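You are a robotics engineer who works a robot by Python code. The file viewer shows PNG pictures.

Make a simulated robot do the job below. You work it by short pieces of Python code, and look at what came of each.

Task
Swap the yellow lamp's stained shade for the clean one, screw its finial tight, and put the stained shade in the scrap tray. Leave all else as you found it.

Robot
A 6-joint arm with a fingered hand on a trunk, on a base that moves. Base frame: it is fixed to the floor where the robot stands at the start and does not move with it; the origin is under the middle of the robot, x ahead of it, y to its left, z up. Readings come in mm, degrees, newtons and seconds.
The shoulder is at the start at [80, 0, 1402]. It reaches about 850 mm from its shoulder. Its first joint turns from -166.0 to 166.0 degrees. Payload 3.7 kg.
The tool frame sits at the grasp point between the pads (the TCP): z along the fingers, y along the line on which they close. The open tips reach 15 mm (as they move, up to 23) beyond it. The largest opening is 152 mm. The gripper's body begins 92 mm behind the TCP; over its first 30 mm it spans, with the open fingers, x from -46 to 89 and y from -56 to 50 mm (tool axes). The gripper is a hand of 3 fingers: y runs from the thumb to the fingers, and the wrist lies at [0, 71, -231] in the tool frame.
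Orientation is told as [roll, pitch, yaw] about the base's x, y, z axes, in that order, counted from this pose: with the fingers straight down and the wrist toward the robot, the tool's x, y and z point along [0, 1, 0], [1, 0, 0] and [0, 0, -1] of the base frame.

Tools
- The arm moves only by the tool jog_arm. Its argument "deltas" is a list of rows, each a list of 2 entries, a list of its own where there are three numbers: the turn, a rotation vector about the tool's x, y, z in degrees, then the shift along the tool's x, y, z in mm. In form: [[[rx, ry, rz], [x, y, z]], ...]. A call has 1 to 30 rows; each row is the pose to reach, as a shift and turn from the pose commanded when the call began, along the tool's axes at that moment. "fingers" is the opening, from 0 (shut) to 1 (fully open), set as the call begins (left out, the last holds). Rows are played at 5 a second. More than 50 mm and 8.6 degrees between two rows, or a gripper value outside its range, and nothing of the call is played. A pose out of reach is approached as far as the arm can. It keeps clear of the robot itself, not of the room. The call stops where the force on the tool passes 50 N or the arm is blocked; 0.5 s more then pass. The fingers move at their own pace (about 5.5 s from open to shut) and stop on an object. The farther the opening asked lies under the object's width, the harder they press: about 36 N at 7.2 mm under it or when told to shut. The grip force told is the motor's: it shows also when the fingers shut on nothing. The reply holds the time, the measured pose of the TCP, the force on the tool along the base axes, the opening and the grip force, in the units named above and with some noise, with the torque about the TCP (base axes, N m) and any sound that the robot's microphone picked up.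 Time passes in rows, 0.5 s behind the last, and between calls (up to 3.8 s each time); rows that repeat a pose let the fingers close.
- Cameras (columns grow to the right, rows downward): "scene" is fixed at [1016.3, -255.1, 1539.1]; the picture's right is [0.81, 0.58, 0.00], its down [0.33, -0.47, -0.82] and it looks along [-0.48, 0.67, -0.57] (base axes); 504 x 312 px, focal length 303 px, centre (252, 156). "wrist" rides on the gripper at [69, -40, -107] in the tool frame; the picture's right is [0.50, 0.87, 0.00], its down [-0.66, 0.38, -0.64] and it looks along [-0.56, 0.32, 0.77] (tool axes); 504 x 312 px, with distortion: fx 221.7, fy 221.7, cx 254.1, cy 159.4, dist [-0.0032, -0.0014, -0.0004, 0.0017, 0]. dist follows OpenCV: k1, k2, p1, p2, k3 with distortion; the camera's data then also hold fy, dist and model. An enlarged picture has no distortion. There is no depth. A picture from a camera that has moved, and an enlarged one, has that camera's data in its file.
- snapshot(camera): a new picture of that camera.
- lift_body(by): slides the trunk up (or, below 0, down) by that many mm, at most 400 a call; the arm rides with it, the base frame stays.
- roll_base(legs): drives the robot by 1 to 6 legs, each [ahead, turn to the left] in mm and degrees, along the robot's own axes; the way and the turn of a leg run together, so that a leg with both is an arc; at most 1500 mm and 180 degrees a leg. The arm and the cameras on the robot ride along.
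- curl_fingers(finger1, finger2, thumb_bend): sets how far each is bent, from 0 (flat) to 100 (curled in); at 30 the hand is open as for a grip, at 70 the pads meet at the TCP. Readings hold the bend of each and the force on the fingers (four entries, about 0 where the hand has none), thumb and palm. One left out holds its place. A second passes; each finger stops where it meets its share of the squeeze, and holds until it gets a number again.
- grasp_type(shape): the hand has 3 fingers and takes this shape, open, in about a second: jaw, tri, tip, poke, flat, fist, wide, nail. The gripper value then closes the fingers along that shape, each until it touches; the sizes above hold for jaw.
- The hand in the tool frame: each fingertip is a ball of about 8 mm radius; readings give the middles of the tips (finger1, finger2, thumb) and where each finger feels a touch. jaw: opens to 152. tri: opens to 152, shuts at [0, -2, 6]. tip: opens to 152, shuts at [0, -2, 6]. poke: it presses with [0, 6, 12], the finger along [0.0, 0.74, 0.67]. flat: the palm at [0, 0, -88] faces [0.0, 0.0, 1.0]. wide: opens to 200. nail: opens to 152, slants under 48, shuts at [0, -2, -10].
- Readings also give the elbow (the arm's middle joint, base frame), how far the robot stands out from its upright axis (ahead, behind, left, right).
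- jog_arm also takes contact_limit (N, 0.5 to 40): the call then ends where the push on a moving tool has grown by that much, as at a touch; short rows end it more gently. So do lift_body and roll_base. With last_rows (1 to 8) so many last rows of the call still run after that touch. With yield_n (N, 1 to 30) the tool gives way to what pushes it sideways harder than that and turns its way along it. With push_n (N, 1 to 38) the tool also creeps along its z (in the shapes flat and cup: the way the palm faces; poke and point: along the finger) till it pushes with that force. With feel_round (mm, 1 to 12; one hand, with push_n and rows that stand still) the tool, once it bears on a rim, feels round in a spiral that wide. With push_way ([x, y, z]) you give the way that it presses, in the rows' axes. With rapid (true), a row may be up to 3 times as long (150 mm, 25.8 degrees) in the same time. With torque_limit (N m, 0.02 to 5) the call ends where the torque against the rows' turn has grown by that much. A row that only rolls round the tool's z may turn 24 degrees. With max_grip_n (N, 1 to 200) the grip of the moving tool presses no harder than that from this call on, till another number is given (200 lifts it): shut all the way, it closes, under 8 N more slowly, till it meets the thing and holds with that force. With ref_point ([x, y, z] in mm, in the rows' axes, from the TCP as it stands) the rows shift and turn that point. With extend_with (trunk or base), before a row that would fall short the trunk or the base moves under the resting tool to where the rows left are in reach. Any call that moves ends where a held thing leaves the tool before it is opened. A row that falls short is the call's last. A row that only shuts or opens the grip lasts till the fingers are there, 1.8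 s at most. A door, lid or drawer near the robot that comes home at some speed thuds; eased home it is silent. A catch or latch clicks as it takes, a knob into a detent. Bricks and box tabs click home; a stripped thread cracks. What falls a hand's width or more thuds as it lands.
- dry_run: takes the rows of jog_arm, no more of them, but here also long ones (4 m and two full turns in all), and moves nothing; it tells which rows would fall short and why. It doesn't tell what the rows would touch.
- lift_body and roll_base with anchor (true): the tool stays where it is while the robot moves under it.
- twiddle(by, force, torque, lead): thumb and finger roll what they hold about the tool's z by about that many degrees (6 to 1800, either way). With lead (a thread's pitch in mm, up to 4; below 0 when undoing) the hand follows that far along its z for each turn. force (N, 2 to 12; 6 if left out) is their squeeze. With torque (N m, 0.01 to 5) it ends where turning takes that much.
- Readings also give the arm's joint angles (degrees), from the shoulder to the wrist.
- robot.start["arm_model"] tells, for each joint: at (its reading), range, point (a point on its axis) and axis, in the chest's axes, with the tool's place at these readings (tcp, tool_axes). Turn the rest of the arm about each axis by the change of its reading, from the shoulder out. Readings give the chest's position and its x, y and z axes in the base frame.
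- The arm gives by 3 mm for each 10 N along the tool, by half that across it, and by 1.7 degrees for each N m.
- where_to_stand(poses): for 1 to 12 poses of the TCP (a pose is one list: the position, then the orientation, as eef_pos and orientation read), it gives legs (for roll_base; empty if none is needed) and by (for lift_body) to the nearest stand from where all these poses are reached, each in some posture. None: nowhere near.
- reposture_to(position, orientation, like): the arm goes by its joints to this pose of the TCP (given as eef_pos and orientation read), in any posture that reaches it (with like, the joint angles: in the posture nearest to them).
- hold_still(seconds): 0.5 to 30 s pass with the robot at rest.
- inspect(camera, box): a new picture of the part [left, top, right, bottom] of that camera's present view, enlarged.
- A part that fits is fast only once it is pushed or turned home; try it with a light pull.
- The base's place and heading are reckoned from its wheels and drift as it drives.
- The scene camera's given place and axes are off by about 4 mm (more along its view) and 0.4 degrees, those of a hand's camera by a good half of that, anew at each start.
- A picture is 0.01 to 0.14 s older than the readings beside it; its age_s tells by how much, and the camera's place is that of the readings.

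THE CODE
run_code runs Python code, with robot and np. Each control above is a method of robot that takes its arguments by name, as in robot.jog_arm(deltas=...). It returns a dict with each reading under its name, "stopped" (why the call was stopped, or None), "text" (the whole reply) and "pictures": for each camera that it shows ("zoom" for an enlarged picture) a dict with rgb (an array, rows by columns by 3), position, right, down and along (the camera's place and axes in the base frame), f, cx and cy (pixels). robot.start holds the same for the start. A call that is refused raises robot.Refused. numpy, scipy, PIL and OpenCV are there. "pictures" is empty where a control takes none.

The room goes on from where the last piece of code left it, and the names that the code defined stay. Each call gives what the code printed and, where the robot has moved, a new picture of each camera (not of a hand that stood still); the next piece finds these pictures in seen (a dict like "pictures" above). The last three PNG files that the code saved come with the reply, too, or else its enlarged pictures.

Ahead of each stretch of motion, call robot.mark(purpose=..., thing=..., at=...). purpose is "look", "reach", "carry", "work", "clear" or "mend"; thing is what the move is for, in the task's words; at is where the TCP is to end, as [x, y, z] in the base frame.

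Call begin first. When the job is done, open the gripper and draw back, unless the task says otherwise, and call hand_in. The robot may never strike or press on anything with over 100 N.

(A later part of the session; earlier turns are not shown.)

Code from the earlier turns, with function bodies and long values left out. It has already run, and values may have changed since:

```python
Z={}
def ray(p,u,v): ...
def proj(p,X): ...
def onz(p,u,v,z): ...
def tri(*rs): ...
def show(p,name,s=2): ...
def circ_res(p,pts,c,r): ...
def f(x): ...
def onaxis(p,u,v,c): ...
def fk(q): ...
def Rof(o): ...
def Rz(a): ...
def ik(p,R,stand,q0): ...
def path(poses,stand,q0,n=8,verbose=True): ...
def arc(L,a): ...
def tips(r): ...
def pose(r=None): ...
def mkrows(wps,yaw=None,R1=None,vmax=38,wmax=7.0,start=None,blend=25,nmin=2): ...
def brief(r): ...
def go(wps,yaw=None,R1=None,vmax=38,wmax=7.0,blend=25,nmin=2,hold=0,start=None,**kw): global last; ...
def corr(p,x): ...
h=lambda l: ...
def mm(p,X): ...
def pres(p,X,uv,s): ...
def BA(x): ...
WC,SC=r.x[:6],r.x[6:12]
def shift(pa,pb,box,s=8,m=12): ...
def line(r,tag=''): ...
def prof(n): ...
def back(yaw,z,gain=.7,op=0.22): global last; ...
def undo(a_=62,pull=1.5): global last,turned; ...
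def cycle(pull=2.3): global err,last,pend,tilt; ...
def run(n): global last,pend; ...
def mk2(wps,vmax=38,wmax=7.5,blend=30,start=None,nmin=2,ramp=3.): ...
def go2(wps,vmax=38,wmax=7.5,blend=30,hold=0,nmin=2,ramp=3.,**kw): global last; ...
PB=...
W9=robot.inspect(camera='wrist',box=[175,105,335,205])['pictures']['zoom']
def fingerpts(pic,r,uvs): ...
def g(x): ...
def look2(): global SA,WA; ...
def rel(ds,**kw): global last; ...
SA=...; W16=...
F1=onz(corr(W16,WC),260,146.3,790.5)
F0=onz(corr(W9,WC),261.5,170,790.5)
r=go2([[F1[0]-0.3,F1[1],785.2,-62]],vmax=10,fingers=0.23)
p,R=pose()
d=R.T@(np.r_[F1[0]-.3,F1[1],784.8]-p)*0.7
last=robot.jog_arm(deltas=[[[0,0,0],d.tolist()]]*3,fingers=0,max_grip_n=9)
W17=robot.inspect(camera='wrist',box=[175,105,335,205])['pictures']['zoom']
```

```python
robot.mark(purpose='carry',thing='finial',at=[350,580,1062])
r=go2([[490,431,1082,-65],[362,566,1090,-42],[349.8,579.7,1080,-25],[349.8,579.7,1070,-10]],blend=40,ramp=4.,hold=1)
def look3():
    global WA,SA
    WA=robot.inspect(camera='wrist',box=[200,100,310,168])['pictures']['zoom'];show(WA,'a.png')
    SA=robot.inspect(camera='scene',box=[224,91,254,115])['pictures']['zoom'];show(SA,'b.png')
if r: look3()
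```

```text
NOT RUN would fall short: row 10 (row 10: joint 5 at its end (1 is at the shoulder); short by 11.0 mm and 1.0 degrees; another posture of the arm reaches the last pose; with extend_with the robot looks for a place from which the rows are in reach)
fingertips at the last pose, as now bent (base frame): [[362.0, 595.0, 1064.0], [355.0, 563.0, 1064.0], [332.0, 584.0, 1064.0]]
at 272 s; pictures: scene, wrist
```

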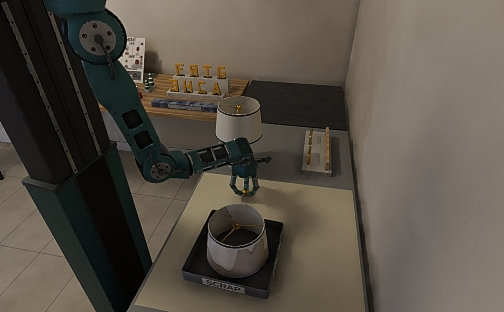

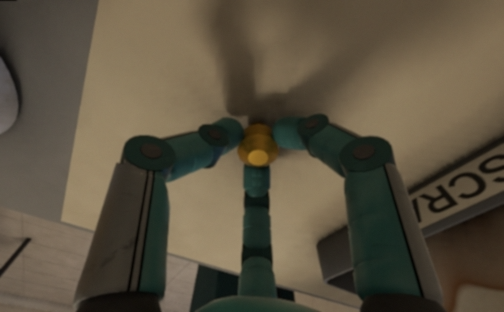

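```python
r=go2([[490,431,830,-62],[505,475,1084,-66],[362,570,1088,-44],[349.8,579.7,1080,-25],[349.8,579.7,1070,-10]],blend=40,ramp=4.,hold=1)
if r: look3()
```

```text
clock: 276.2
eef_pos: [349.9, 580.6, 1070.1]
orientation: [0.1, -0.4, -10.4]
ft_force: [-0.7, -0.3, -0.1]
wrist_torque: [-0.02, 0.04, -0.01]
opening: 20.8
gripper_force: 5.8
shape: tip
bend: [64.0, 65.0, 65.0]
finger forces: [6.5, 5.5, 0.0, 0.1, 6.8, 0.1]
fingertips: [[16.8, 9.3, 5.5], [-15.6, 8.8, 6.2], [0.3, -18.9, 5.7]]
touch: [[12.0, 7.4, 5.7], [-10.8, 6.9, 5.9], [1.6, -11.6, 6.2]]
joint angles: [-69.4, 43.3, 0.0, 82.2, 43.0, -112.2, 119.4]
joints allow a turn about the tool's z of: [60.0, 0.0]
chest position: [320.5, 51.6, 1402.1]
stopped: None
at 276 s; pictures: scene, wrist, a.png, b.png
```

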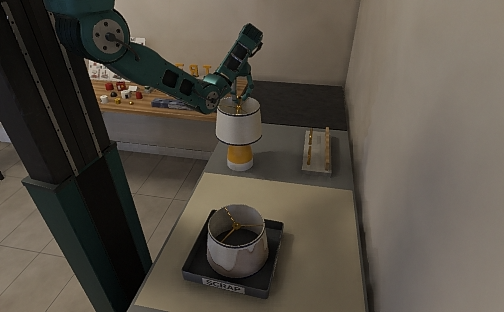

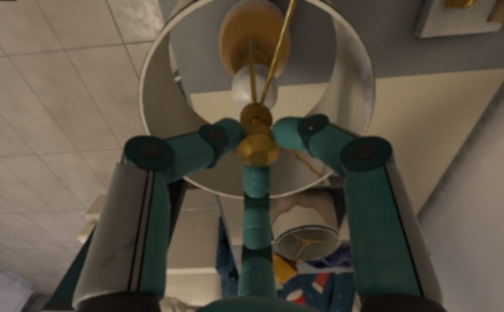

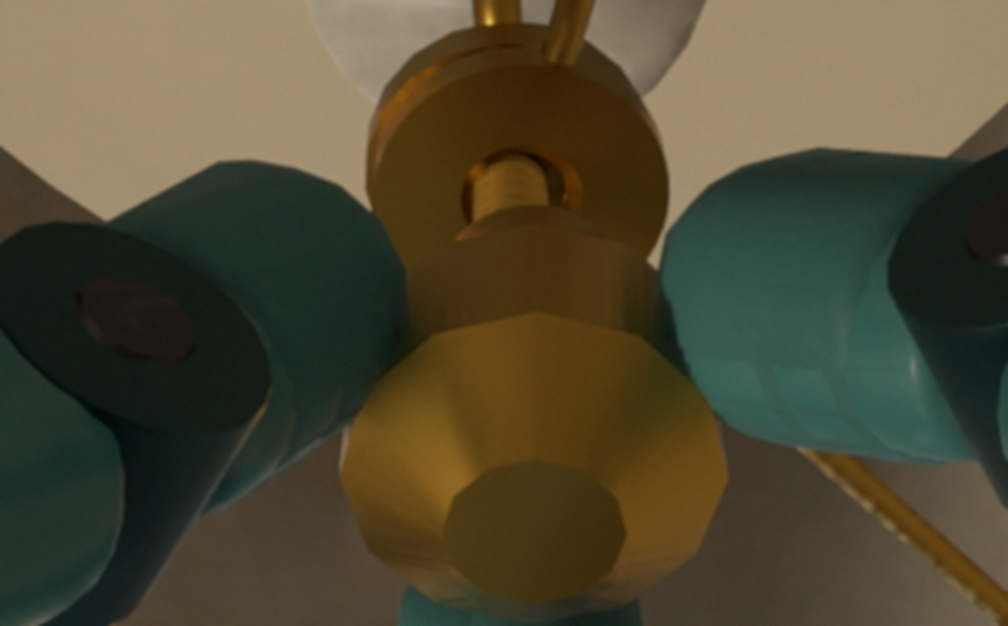

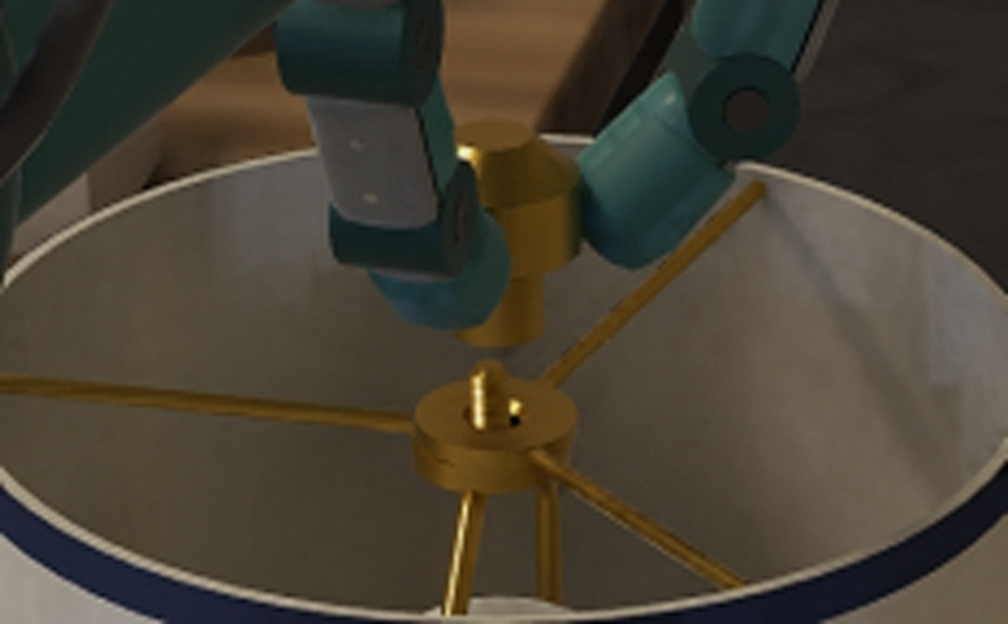

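```python
wa,sa=corr(WA,WC),corr(SA,SC)
ft,e1=tri(ray(wa,535/2,533/2),ray(sa,494/2,137/2))
hb,e2=tri(ray(wa,523/2,200/2),ray(sa,496/2,412/2))
print(ft,e1,hb,e2)
print('stud from scene at z',onz(sa,488/2,367/2,hb[2]+7.1),'stud base from wrist',onz(wa,510/2,199/2,hb[2]))
print('neck bottom near edge',onz(wa,528/2,205/2,ft[2]-30.5),' scene front edge',onz(sa,497/2,348/2,ft[2]-30.5))
```

```text
[ 350.51  580.89 1076.1 ] [0.1, 0.1] [ 350.68  579.67 1033.16] [0.3, 0.3]
stud from scene at z [ 349.39  579.21 1040.26] stud base from wrist [ 349.92  579.62 1033.16]
neck bottom near edge [ 348.71  586.42 1045.6 ]  scene front edge [ 353.58  576.16 1045.6 ]
at 276 s; pictures: none, as the robot has not moved
```

```python
rel([[-0.95,-1.1,-1.5],[-0.95,-1.1,-4]]);look3()
```

```text
t 276.9 [347.2, 580.7, 1066.1] [0.1, -0.4, -10.5] F [-0.3, -1.8, -0.1] T [-0.02, 0.02, 0.01] op 20.8 ff [6.5, 5.5, 0.0, 0.0, 6.8, 0.0] ctr [ 347.1  581.2 1060.3] None
at 277 s; pictures: scene, wrist, a.png, b.png
```

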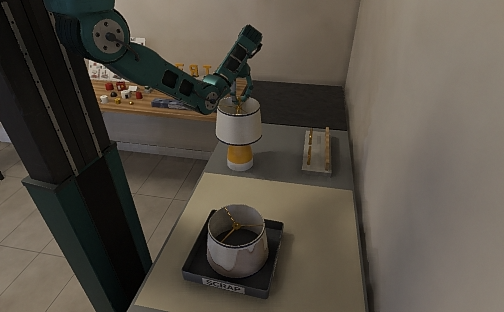

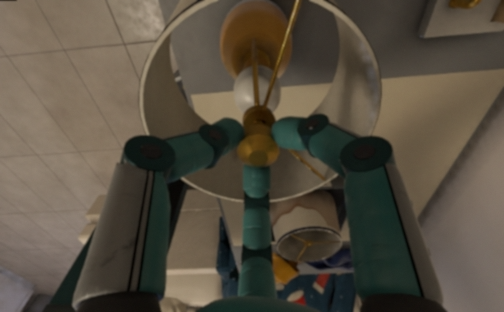

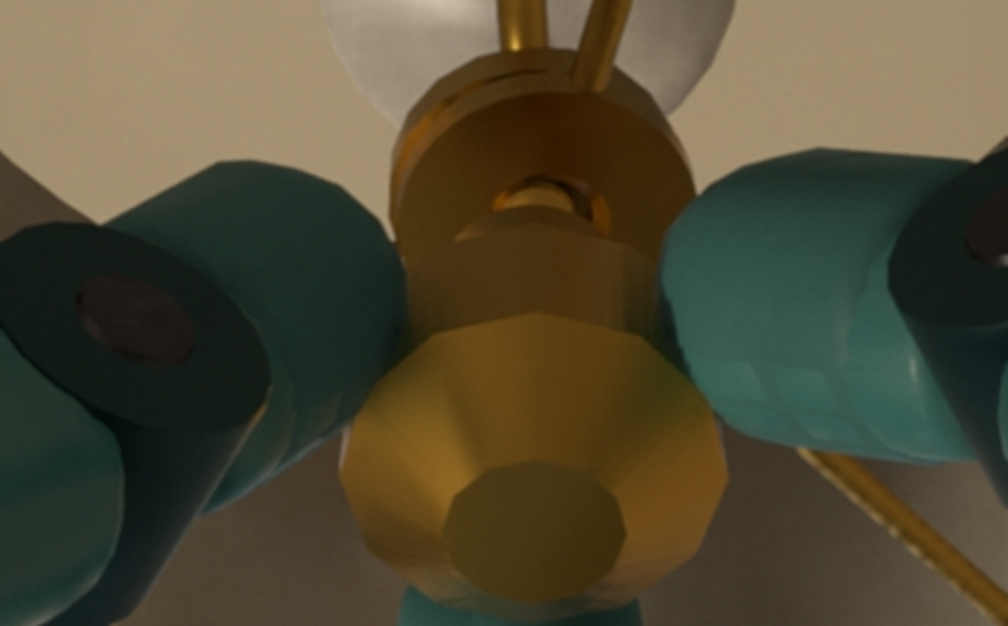

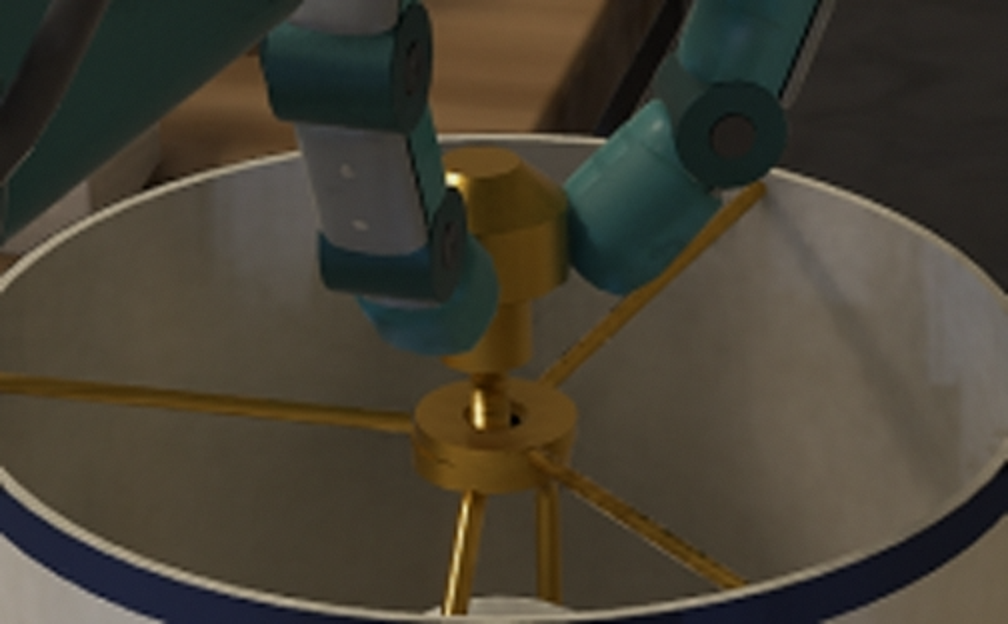

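```python
rel([[0.4,0.2,-z] for z in np.arange(1,9.5,1)],contact_limit=2.5);look3();print(last['text'])
```

```text
t 279.1 [349.1, 579.5, 1060.6] [-0.1, -0.3, -10.4] F [0.5, -0.9, 0.6] T [-0.02, 0.04, 0.0] op 19.7 ff [7.3, 6.1, 0.0, 0.0, 8.2, 0.1] ctr [ 349.3  579.9 1054.5] stopped in row 8: the force on the tool changed by as much as was asked; the commanded pose now lies on the row's line, as far along as the tool got 
clock: 279.1
eef_pos: [349.1, 579.5, 1060.6]
orientation: [-0.1, -0.3, -10.4]
ft_force: [0.5, -0.9, 0.6]
wrist_torque: [-0.02, 0.04, 0.0]
opening: 19.7
gripper_force: 7.2
shape: tip
bend: [64.0, 65.0, 65.0]
finger forces: [7.3, 6.1, 0.0, 0.0, 8.2, 0.1]
fingertips: [[16.8, 9.3, 5.5], [-15.6, 8.8, 6.2], [0.2, -17.7, 6.6]]
touch: [[12.8, 6.7, 5.8], [-11.6, 7.5, 6.4], [1.3, -12.2, 7.4]]
joint angles: [-69.5, 42.4, 0.0, 81.8, 42.7, -111.1, 118.5]
elbow: [407.4, 331.5, 1175.6]
joints allow a turn about the tool's z of: [60.0, -10.0]
trunk travel left (down, up): [-763.0, 77.0]
robot x, y, heading: [320.4, 46.3, 18.1]
stands out: [305.0, 268.0, 604.0, 304.0]
chest position: [320.6, 51.1, 1402.1]
chest axes: [[0.9513, 0.3083, 0.0], [-0.3083, 0.9513, 0.0001], [0.0, -0.0001, 1.0]]
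stopped in row 8: the force on the tool changed by as much as was asked; the commanded pose now lies on the row's line, as far along as the tool got
at 279 s; pictures: scene, wrist, a.png, b.png
```

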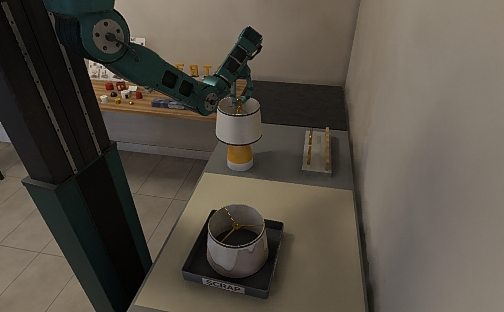

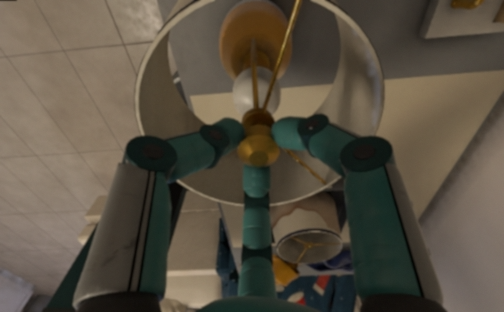

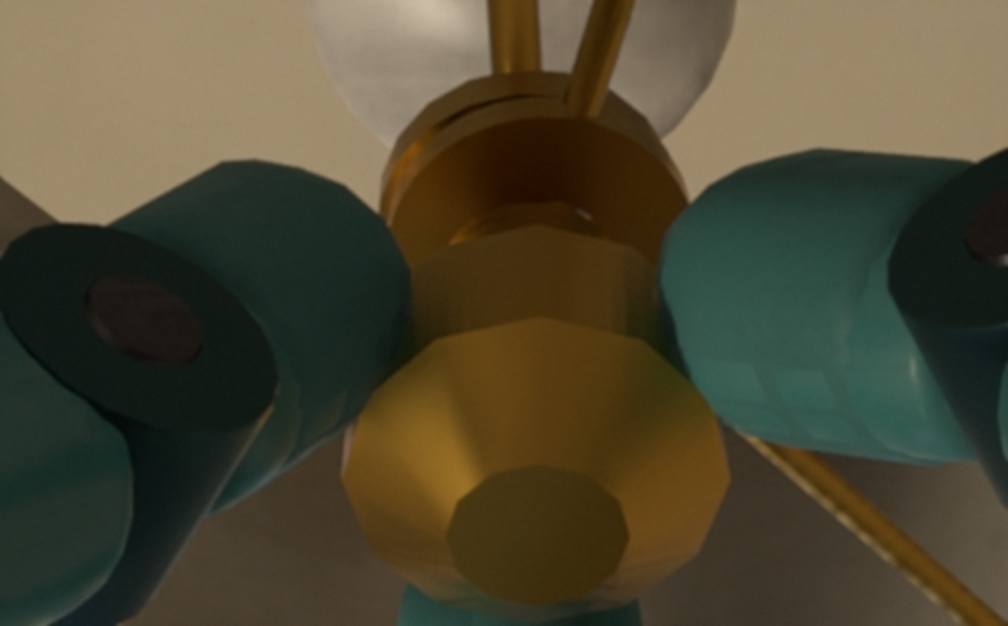

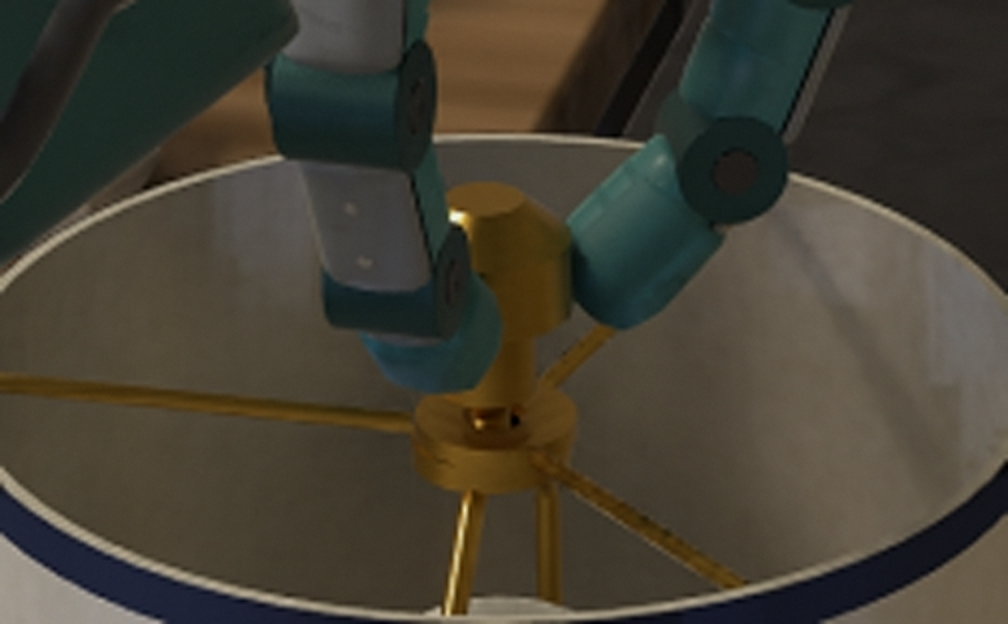

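```python
robot.mark(purpose='work',thing='finial',at=[350,580,1057])
SA0=SA;done=0.
def screw(first=False,a_=62,push=1.0,tl=0.13,grip=9,n=6):
    global last,done
    y0=last['orientation'][2]
    rows=([] if first else [[[0,0,0],[0,0,0]]])+[[[0,0,0],[0,0,push]]]*(push>0)+[[[0,0,float(a_*u)],[0,0,push]] for u in prof(n)]
    kw={} if first else dict(fingers=0,max_grip_n=grip)
    last=robot.jog_arm(deltas=rows,torque_limit=tl,**kw);line(last,'screw');done+=y0-last['orientation'][2]
    ex=[l for l in last['text'].split('\n') if 'sound' in l or 'heard' in l or 'click' in l]
    if ex: print(ex)
err=np.zeros(3)
def rewind(push=1.0,yaw=-8):
    global last,err
    p,R=pose();a_=last['orientation'][2]-yaw;d=R.T@(err+[0,0,push+a_/360])
    rows=[[[0,0,0],[0,0,0]],[[0,0,0],d.tolist()]]+[[[0,0,float(a_*u)],d.tolist()] for u in prof(5)]
    last=robot.jog_arm(deltas=rows,fingers=0.22);line(last,'back')
    err=0.25*(np.r_[349.7,579.8,max(1057.3,1061.2-done/360)]-pose()[0])
screw(first=True,a_=60)
if not last['stopped']:
    rewind();look3()
```

```text
screw t 281.0 [348.6, 579.8, 1061.5] [0.2, 0.0, -70.3] F [2.7, 0.6, 2.9] T [0.01, 0.0, -0.01] op 20.6 ff [9.7, 7.7, 0.1, 0.1, 9.1, 0.0] ctr [ 349.1  579.8 1055.4] None 
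back t 283.7 [348.5, 579.7, 1061.7] [0.1, -0.1, -7.8] F [0.4, -0.6, 1.2] T [0.0, -0.01, -0.01] op 33.7 ff [0.0, 0.0, 0.1, 0.1, 0.0, 0.0] ctr [ 348.4  580.1 1055.6] None
at 284 s; pictures: scene, wrist, a.png, b.png
```

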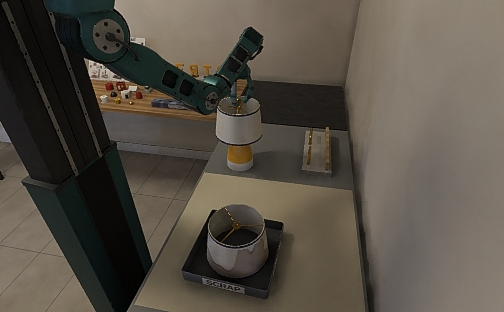

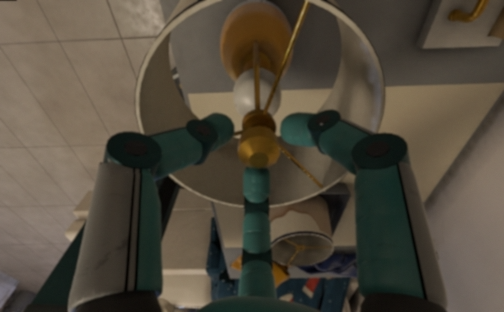

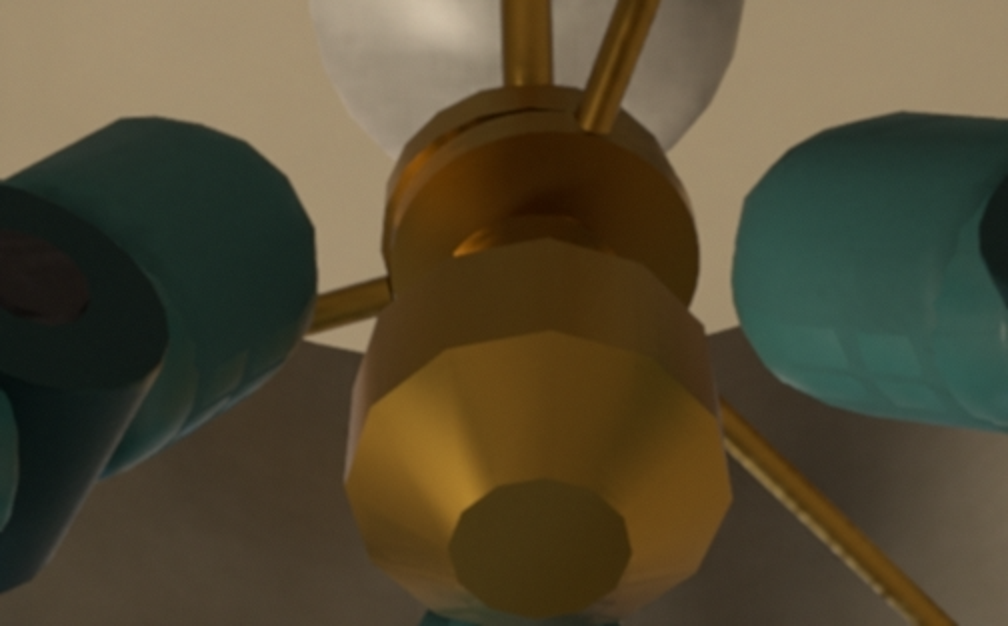

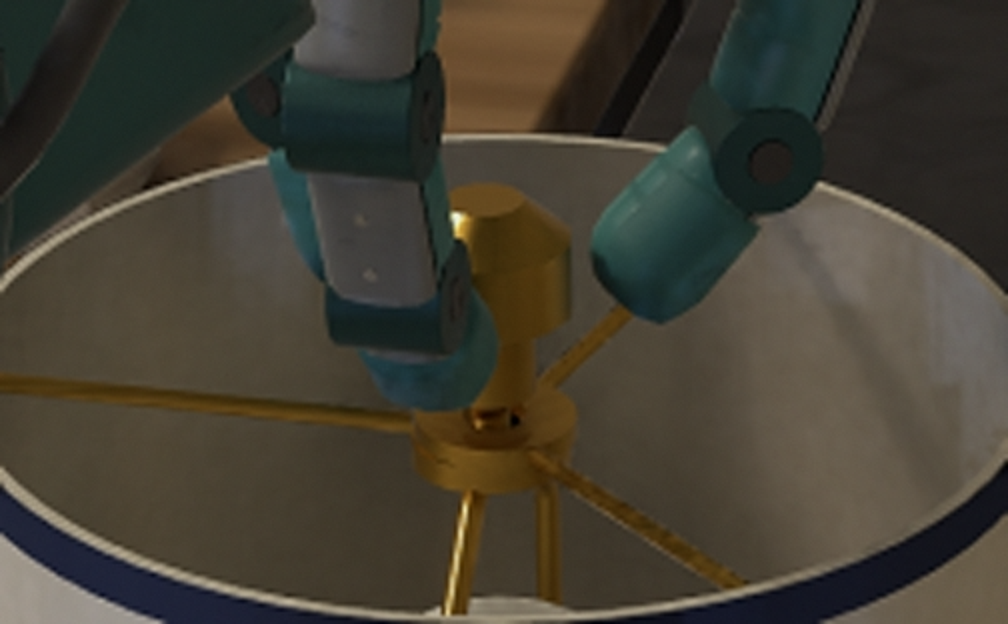

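```python
SA1=SA
def rewind(push=1.0,yaw=-8):
    global last,err
    p,R=pose();a_=last['orientation'][2]-yaw;d=R.T@(err+[0,0,push+a_/360])
    rows=[[[0,0,0],[0,0,0]]]+[[[0,0,float(a_*u)],d.tolist()] for u in prof(5)]
    last=robot.jog_arm(deltas=rows,fingers=0.22);line(last,'back')
    err=0.25*(np.r_[349.8,579.8,max(1057.3,1061.2-done/360)]-pose()[0])
err=np.array([0.8,0.1,-0.2])
for i in range(6):
    screw()
    if last['stopped']: break
    rewind()
look3();print(done,shift(SA1,SA,(232,88,285,125),m=16),shift(SA1,SA,(215,225,290,285)))
```

```text
screw t 286.3 [349.7, 580.0, 1058.6] [0.1, 0.1, -69.8] F [1.3, 0.6, 0.2] T [0.01, -0.01, 0.0] op 23.4 ff [8.0, 7.2, 0.0, 0.0, 7.1, 0.0] ctr [ 349.6  580.2 1053.2] None 
back t 288.5 [349.3, 578.9, 1061.1] [0.2, -0.1, -8.1] F [0.1, 0.1, -0.5] T [-0.01, 0.0, -0.03] op 34.2 ff [0.0, 0.0, 0.0, 0.0, 0.1, 0.0] ctr [ 349.1  578.9 1055.1] None 
screw t 291.4 [350.2, 580.9, 1059.5] [0.4, 0.0, -69.9] F [0.0, -1.2, 0.2] T [0.03, 0.06, 0.01] op 23.5 ff [8.2, 8.3, 0.1, 0.0, 6.4, 0.0] ctr [ 350.4  580.8 1053.5] None 
back t 293.7 [350.0, 581.2, 1059.3] [0.3, -0.1, -8.2] F [0.3, 0.1, 0.1] T [-0.01, 0.0, -0.02] op 34.5 ff [0.1, 0.0, 0.0, 0.0, 0.0, 0.0] ctr [ 349.7  581.2 1053.5] None 
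screw t 296.6 [350.4, 581.1, 1059.0] [0.0, -0.2, -70.4] F [-0.2, 0.2, 0.4] T [-0.01, -0.01, 0.02] op 23.0 ff [4.9, 5.7, 0.0, 0.0, 4.0, 0.1] ctr [ 350.   580.8 1053.1] None 
back t 299.1 [349.1, 579.9, 1058.5] [0.2, -0.3, -7.6] F [0.5, 1.4, -0.2] T [0.03, 0.03, 0.04] op 33.8 ff [0.1, 0.0, 0.0, 0.0, 0.0, 0.0] ctr [ 348.8  579.4 1052.7] None 
screw t 301.9 [349.5, 580.4, 1058.1] [0.1, -0.2, -69.9] F [0.0, 0.0, 0.6] T [-0.02, 0.0, 0.03] op 21.1 ff [8.6, 9.0, 0.1, 0.0, 7.5, 0.1] ctr [ 349.9  580.  1052. ] None 
back t 304.4 [349.7, 579.1, 1060.8] [0.2, -0.3, -7.7] F [-0.8, 0.5, 1.0] T [-0.02, 0.01, 0.02] op 32.9 ff [0.0, 0.1, 0.0, 0.0, 0.0, 0.1] ctr [ 350.   579.3 1055.1] None 
screw t 307.2 [349.7, 579.5, 1059.1] [0.4, 0.0, -69.8] F [0.1, -0.9, 1.8] T [-0.04, 0.03, 0.04] op 23.2 ff [8.4, 8.8, 0.0, 0.1, 6.7, 0.1] ctr [ 350.2  579.4 1053.7] None 
back t 309.6 [349.3, 579.5, 1059.0] [0.4, -0.3, -8.0] F [-0.4, 0.2, 1.2] T [-0.03, -0.02, -0.02] op 34.6 ff [0.0, 0.0, 0.0, 0.0, 0.0, 0.1] ctr [ 348.9  579.1 1052.8] None 
screw t 312.4 [350.0, 580.9, 1059.7] [0.3, 0.0, -70.4] F [0.4, 2.0, -0.2] T [-0.02, -0.04, 0.01] op 23.7 ff [8.2, 7.8, 0.0, 0.1, 7.0, 0.0] ctr [ 350.3  580.3 1054.1] None 
back t 314.6 [350.3, 580.4, 1059.9] [0.2, -0.3, -7.5] F [1.3, 0.6, -0.6] T [-0.01, -0.01, -0.01] op 33.8 ff [0.0, 0.1, 0.0, 0.0, 0.0, 0.0] ctr [ 349.6  580.3 1054.1] None 
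432.70000000000005 (array([0.12, 3.  ]), 0.9746778607368469) (array([0., 0.]), 0.9978657960891724)
at 315 s; pictures: scene, wrist, a.png, b.png
```

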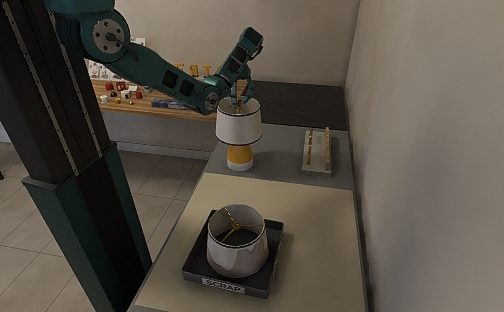

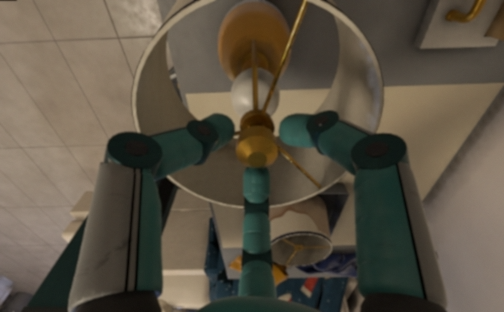

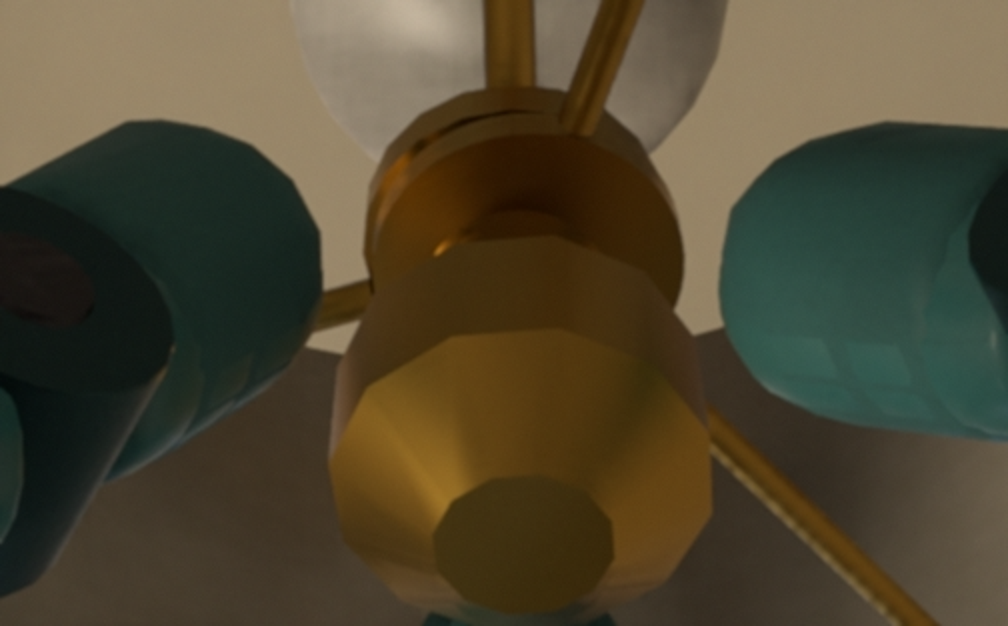

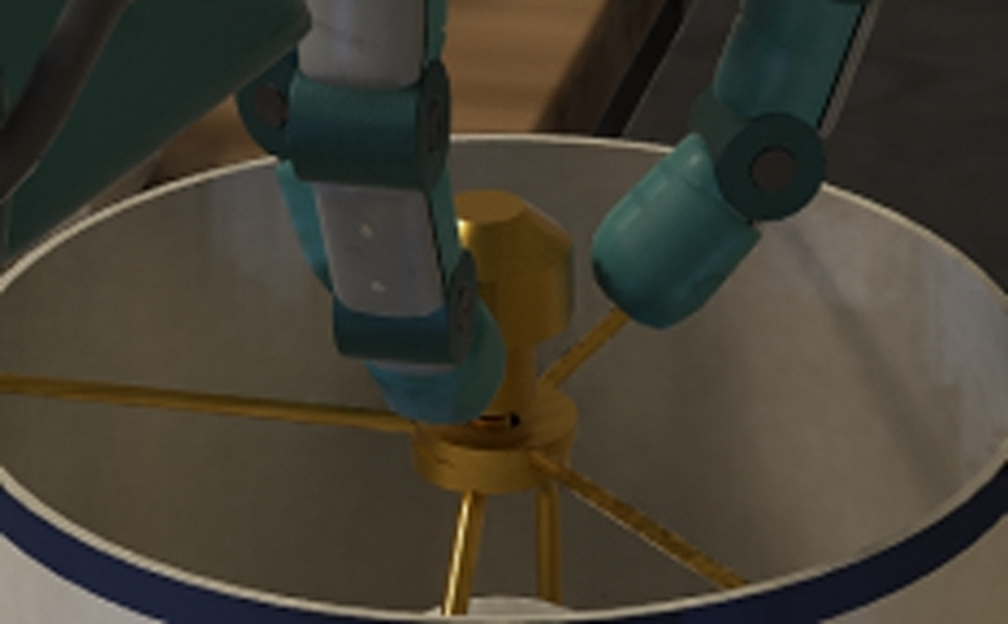

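```python
for i in range(15):
    screw(push=0.17)
    if last['stopped']: break
    rewind(push=0.17)
    if last['stopped']: break
look3();print(done,shift(SA1,SA,(232,88,285,125),m=16),shift(SA1,SA,(215,225,290,285)))
```

```text
screw t 317.9 [351.0, 580.4, 1059.5] [0.2, -0.2, -69.7] F [-0.1, 1.5, -2.3] T [0.0, 0.01, 0.0] op 22.5 ff [6.9, 7.0, 0.0, 0.0, 7.6, 0.0] ctr [ 351.2  580.3 1053.9] None 
back t 321.1 [350.8, 579.0, 1059.5] [0.1, -0.3, -8.2] F [-0.1, -0.6, 0.2] T [0.0, 0.01, -0.01] op 31.9 ff [0.1, 0.1, 0.1, 0.0, 0.0, 0.1] ctr [ 350.7  578.9 1053.5] None 
screw t 323.9 [350.0, 580.2, 1058.2] [0.0, -0.2, -69.9] F [0.0, -1.6, 0.3] T [-0.04, 0.0, 0.02] op 22.0 ff [6.7, 5.7, 0.0, 0.0, 5.6, 0.1] ctr [ 349.9  580.4 1052.2] None 
back t 326.3 [348.9, 581.2, 1059.8] [0.2, 0.0, -7.8] F [0.4, 0.4, 0.3] T [0.01, -0.02, 0.02] op 34.2 ff [0.0, 0.1, 0.0, 0.0, 0.0, 0.0] ctr [ 349.   581.4 1053.9] None 
screw t 329.2 [349.2, 581.0, 1059.5] [0.0, -0.2, -70.3] F [0.6, -0.4, 0.6] T [0.02, 0.0, 0.02] op 21.9 ff [6.1, 7.7, 0.0, 0.0, 6.7, 0.1] ctr [ 349.6  581.1 1053.6] None 
back t 331.6 [349.2, 581.0, 1059.3] [0.1, -0.1, -7.4] F [0.1, -1.1, -0.9] T [-0.01, 0.0, 0.0] op 32.0 ff [0.0, 0.0, 0.0, 0.1, 0.0, 0.1] ctr [ 349.5  579.9 1052.8] None 
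screw t 334.6 [350.4, 580.6, 1058.9] [0.2, -0.2, -69.9] F [0.6, -1.1, 0.4] T [0.03, -0.02, 0.02] op 22.5 ff [8.1, 7.2, 0.0, 0.0, 6.9, 0.0] ctr [ 350.1  580.8 1052.9] None 
back t 337.8 [349.4, 580.4, 1059.4] [0.0, -0.1, -8.0] F [-0.1, 0.2, -0.5] T [0.01, 0.0, 0.0] op 31.9 ff [0.0, 0.0, 0.0, 0.1, 0.0, 0.1] ctr [ 349.   580.4 1053.2] None 
screw t 340.6 [349.7, 579.4, 1058.8] [0.4, 0.0, -70.0] F [0.9, 3.2, 0.5] T [0.04, -0.04, 0.01] op 22.6 ff [7.2, 5.9, 0.1, 0.0, 6.8, 0.0] ctr [ 350.2  578.9 1053. ] None 
back t 343.1 [350.2, 579.0, 1058.7] [0.4, -0.3, -7.5] F [0.3, 0.2, -1.3] T [-0.02, -0.01, -0.01] op 35.0 ff [0.1, 0.1, 0.1, 0.0, 0.0, 0.0] ctr [ 350.   579.  1052.2] None 
screw t 346.8 [349.9, 579.1, 1058.7] [0.2, 0.0, -69.7] F [-1.5, 1.1, -0.1] T [-0.01, 0.02, -0.01] op 24.3 ff [5.0, 4.8, 0.1, 0.0, 4.9, 0.1] ctr [ 350.5  579.5 1052.7] None 
back t 349.9 [350.1, 579.9, 1059.0] [0.3, -0.4, -8.2] F [0.0, 0.3, -0.1] T [0.0, 0.02, -0.01] op 33.2 ff [0.0, 0.1, 0.0, 0.0, 0.0, 0.1] ctr [ 350.1  580.  1052.9] None 
screw t 353.2 [348.1, 578.8, 1059.5] [0.2, 0.0, -70.2] F [-1.4, 0.6, -0.1] T [0.02, 0.05, 0.03] op 22.6 ff [7.7, 6.8, 0.0, 0.1, 7.7, 0.1] ctr [ 348.   579.1 1053.7] None 
back t 356.1 [349.4, 578.5, 1059.3] [0.2, -0.1, -7.9] F [-0.4, -0.3, -0.1] T [0.0, 0.04, 0.01] op 32.7 ff [0.0, 0.1, 0.0, 0.0, 0.1, 0.0] ctr [ 349.   577.8 1053.4] None 
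screw t 358.9 [348.8, 579.9, 1058.8] [0.1, 0.1, -70.1] F [-1.5, 0.5, 0.6] T [0.03, 0.0, 0.02] op 21.4 ff [5.9, 5.1, 0.0, 0.2, 7.3, 0.1] ctr [ 349.2  579.7 1052.9] None 
back t 361.3 [349.0, 580.3, 1058.2] [0.3, -0.2, -7.7] F [-0.4, -0.5, 0.1] T [0.0, 0.0, 0.0] op 34.2 ff [0.0, 0.0, 0.0, 0.0, 0.0, 0.1] ctr [ 349.4  580.6 1052.2] None 
screw t 364.3 [350.4, 580.1, 1057.6] [0.5, -0.2, -69.8] F [-0.3, -1.0, 0.0] T [0.0, 0.0, 0.06] op 22.6 ff [8.5, 8.2, 0.0, 0.0, 5.7, 0.1] ctr [ 350.   580.2 1051.5] None 
back t 366.7 [349.7, 579.4, 1058.6] [0.2, -0.4, -7.9] F [-0.4, 0.0, -0.9] T [-0.03, -0.02, -0.02] op 33.4 ff [0.0, 0.0, 0.1, 0.0, 0.0, 0.0] ctr [ 350.1  579.9 1052.6] None 
screw t 369.4 [349.6, 579.5, 1058.4] [0.4, 0.1, -69.9] F [-0.6, -1.7, 0.0] T [0.01, -0.01, 0.04] op 22.6 ff [5.9, 5.3, 0.0, 0.1, 4.8, 0.0] ctr [ 349.2  579.8 1052.7] None 
back t 371.9 [349.8, 580.0, 1059.0] [0.4, -0.3, -7.8] F [-1.0, -0.4, -0.6] T [-0.01, -0.05, -0.04] op 32.3 ff [0.0, 0.1, 0.0, 0.0, 0.0, 0.0] ctr [ 349.9  580.4 1052.3] None 
screw t 374.4 [350.9, 580.2, 1058.3] [0.2, -0.1, -70.2] F [1.1, -0.3, 0.4] T [0.05, -0.02, 0.0] op 22.4 ff [8.3, 8.7, 0.1, 0.1, 8.0, 0.0] ctr [ 350.5  579.9 1052.4] None 
back t 376.9 [348.8, 579.7, 1057.4] [0.3, -0.4, -7.9] F [-0.2, 0.1, 0.5] T [0.02, 0.0, -0.01] op 32.2 ff [0.0, 0.1, 0.0, 0.1, 0.0, 0.0] ctr [ 349.1  580.  1050.9] None 
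screw t 379.6 [349.2, 579.9, 1057.4] [0.2, 0.1, -70.3] F [-0.1, -0.9, 0.2] T [-0.04, 0.02, -0.01] op 22.7 ff [5.8, 6.2, 0.0, 0.1, 5.2, 0.0] ctr [ 348.7  579.6 1051.4] None 
back t 382.1 [348.9, 580.3, 1059.3] [0.1, 0.1, -7.6] F [-0.1, -0.3, 0.8] T [0.01, 0.0, 0.02] op 33.2 ff [0.1, 0.0, 0.0, 0.0, 0.0, 0.0] ctr [ 349.   580.7 1052.9] None 
screw t 384.9 [350.0, 580.5, 1056.6] [0.2, 0.0, -69.9] F [-1.2, 0.5, 0.5] T [0.02, 0.06, 0.03] op 21.7 ff [8.0, 7.8, 0.0, 0.0, 8.4, 0.0] ctr [ 349.8  581.3 1050.7] None 
back t 387.3 [351.4, 578.7, 1057.3] [0.1, -0.2, -7.6] F [-0.1, -0.2, 0.2] T [0.02, 0.02, 0.0] op 32.6 ff [0.0, 0.0, 0.0, 0.0, 0.0, 0.1] ctr [ 351.6  578.2 1050.9] None 
screw t 390.2 [348.9, 579.6, 1057.0] [0.3, 0.0, -69.7] F [-1.4, -1.8, -0.4] T [0.02, -0.02, 0.0] op 21.3 ff [6.3, 5.6, 0.0, 0.0, 6.6, 0.1] ctr [ 348.7  580.2 1050.9] None 
back t 392.7 [349.2, 579.4, 1056.9] [0.3, -0.2, -8.2] F [0.0, -0.3, 0.3] T [0.02, -0.01, 0.0] op 34.4 ff [0.1, 0.0, 0.0, 0.0, 0.0, 0.0] ctr [ 349.4  579.6 1050.7] None 
screw t 395.6 [348.9, 579.4, 1056.7] [0.2, -0.1, -70.3] F [-1.3, 1.4, 0.3] T [0.05, 0.02, 0.02] op 23.3 ff [7.3, 7.3, 0.0, 0.0, 7.9, 0.0] ctr [ 348.7  579.9 1050.2] None 
back t 398.1 [349.5, 580.3, 1057.5] [0.3, -0.5, -7.7] F [0.7, -0.7, 0.1] T [0.01, 0.0, 0.0] op 33.6 ff [0.0, 0.0, 0.0, 0.0, 0.0, 0.0] ctr [ 349.7  580.3 1051.4] None 
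1365.4 (array([ 1., 11.]), 0.9462435245513916) (array([0.  , 0.12]), 0.9955093264579773)
at 398 s; pictures: scene, wrist, a.png, b.png
```

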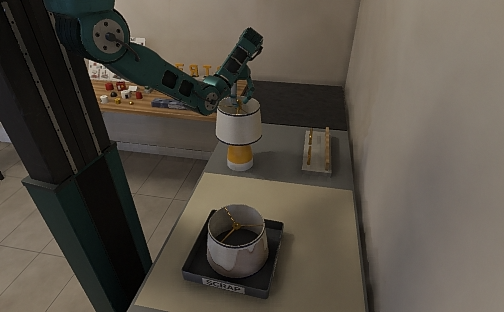

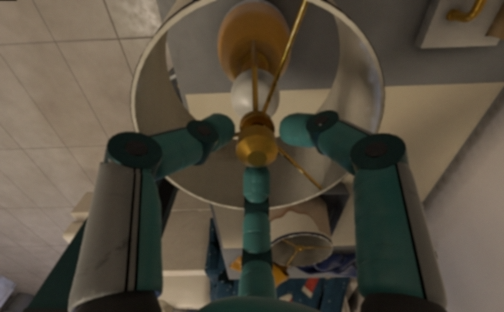

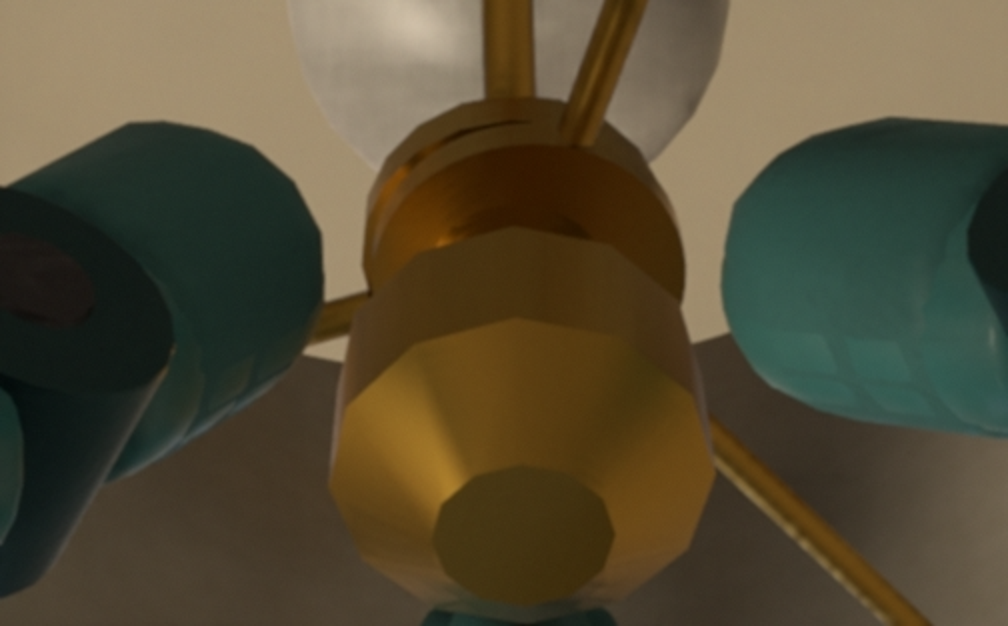

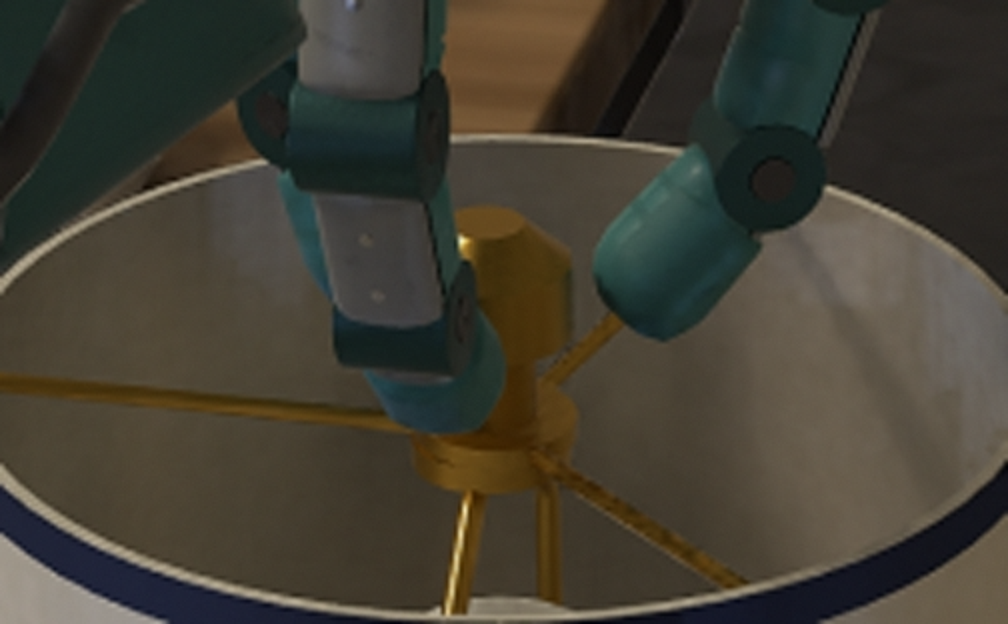

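```python
SA2=SA
for i in range(3):
    screw(push=0.17,tl=0.15,grip=11,n=12)
    if last['stopped'] or last['wrist_torque'][2]>0.09: break
    rewind(push=0.17)
print(last['text'])
look3();print(done)
```

```text
screw t 402.1 [350.9, 580.1, 1056.8] [0.1, -0.3, -69.8] F [-1.5, -1.3, -0.5] T [-0.01, 0.03, 0.05] op 24.0 ff [6.4, 7.7, 0.0, 0.0, 5.8, 0.0] ctr [ 351.   580.3 1051.2] None 
back t 404.6 [350.0, 580.2, 1058.1] [0.0, -0.1, -7.6] F [-0.6, -0.7, 0.2] T [-0.01, -0.01, -0.01] op 33.4 ff [0.1, 0.0, 0.1, 0.0, 0.0, 0.0] ctr [ 349.9  580.3 1051.9] None 
screw t 408.4 [350.7, 580.1, 1058.0] [0.4, 0.1, -70.0] F [0.2, -0.9, 0.2] T [0.0, 0.03, 0.05] op 23.0 ff [5.8, 7.1, 0.0, 0.0, 6.9, 0.0] ctr [ 350.7  580.5 1051.8] None 
back t 410.9 [349.4, 579.8, 1058.5] [0.2, -0.1, -7.8] F [0.5, 0.2, -0.2] T [-0.06, 0.01, -0.02] op 33.0 ff [0.1, 0.0, 0.0, 0.1, 0.0, 0.1] ctr [ 348.9  579.7 1052.5] None 
screw t 415.2 [350.3, 580.3, 1056.9] [0.0, -0.4, -58.9] F [-0.7, -0.7, -0.4] T [0.0, -0.02, 0.06] op 22.3 ff [8.6, 10.6, 0.0, 0.0, 10.6, 0.1] ctr [ 350.3  580.6 1050.3] stopped in row 13: the torque grew by the amount asked; the commanded pose is now the measured one 
clock: 415.2
eef_pos: [350.3, 580.3, 1056.9]
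orientation: [0.0, -0.4, -58.9]
ft_force: [-0.7, -0.7, -0.4]
wrist_torque: [0.0, -0.02, 0.06]
opening: 22.3
gripper_force: 10.9
shape: tip
bend: [65.0, 65.0, 64.0]
finger forces: [8.6, 10.6, 0.0, 0.0, 10.6, 0.1]
fingertips: [[15.7, 9.0, 7.0], [-15.8, 8.8, 6.7], [0.5, -18.8, 6.1]]
touch: [[10.6, 6.0, 5.4], [-10.6, 5.9, 5.6], [-0.7, -13.5, 5.6]]
joint angles: [-73.3, 34.9, 0.0, 95.9, 18.7, -94.9, 157.7]
elbow: [391.6, 299.2, 1142.8]
joints allow a turn about the tool's z of: [10.0, -50.0]
trunk travel left (down, up): [-763.0, 77.0]
robot x, y, heading: [320.4, 46.3, 18.1]
stands out: [276.0, 268.0, 573.0, 304.0]
chest position: [319.7, 50.7, 1401.3]
chest axes: [[0.9513, 0.3083, -0.0001], [-0.3083, 0.9513, 0.0], [0.0001, 0.0, 1.0]]
stopped in row 13: the torque grew by the amount asked; the commanded pose is now the measured one
1541.0
at 415 s; pictures: scene, wrist, a.png, b.png
```

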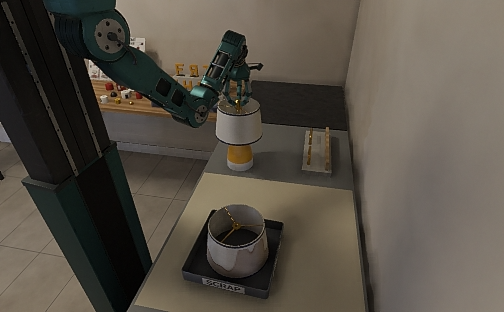

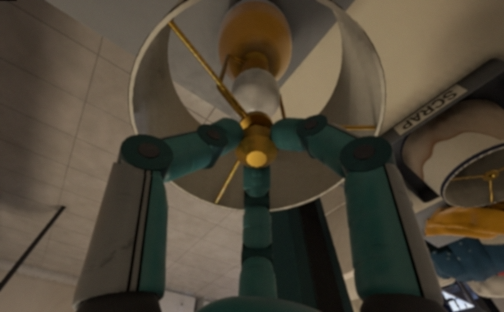

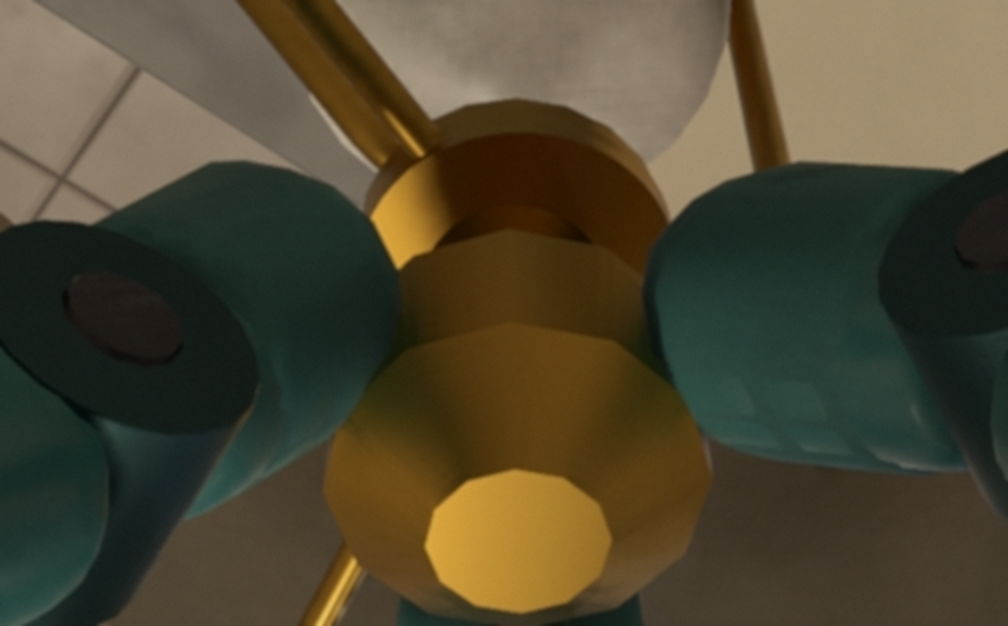

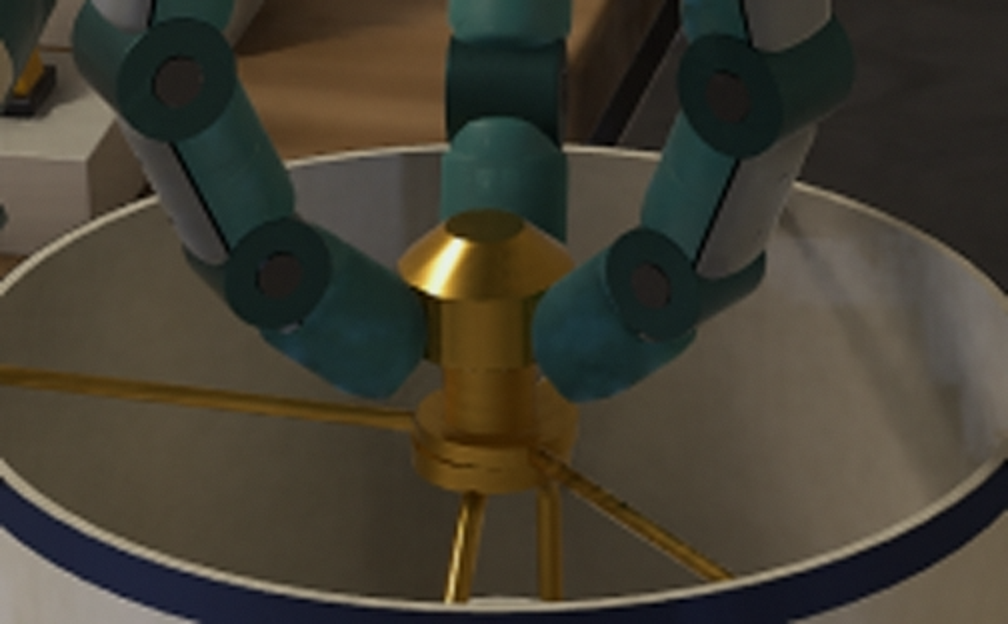

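```python
SA3=SA;WA3=WA
rows=[[[0,0,float(a_)],[0,0,0]] for a_ in np.arange(1.5,10.6,1.5)]
last=robot.jog_arm(deltas=rows,torque_limit=0.22);brief(last)
look3()
print('harp',shift(SA3,SA,(220,250,290,295)),'spoke',shift(SA3,SA,(300,250,365,290)))
```

```text
clock: 417.9
eef_pos: [349.8, 580.3, 1056.8]
orientation: [-0.2, -0.3, -69.2]
ft_force: [-0.7, -0.2, -0.3]
wrist_torque: [-0.01, 0.05, 0.18]
opening: 22.7
gripper_force: 11.2
shape: tip
bend: [65.0, 65.0, 64.0]
finger forces: [10.0, 9.9, 0.1, 0.0, 10.4, 0.0]
fingertips: [[16.0, 8.9, 5.3], [-15.8, 8.8, 6.7], [0.5, -18.8, 6.1]]
touch: [[11.0, 5.5, 5.0], [-10.9, 7.1, 6.0], [0.0, -13.2, 6.0]]
joint angles: [-74.7, 34.2, 0.0, 97.3, 11.6, -93.3, 166.6]
joints allow a turn about the tool's z of: [0.0, -70.0]
chest position: [319.4, 50.8, 1401.2]
stopped: None
harp (array([ 0.  , -0.12]), 0.9954171180725098) spoke (array([-0.5,  0. ]), 0.9427949786186218)
at 418 s; pictures: scene, wrist, a.png, b.png
```

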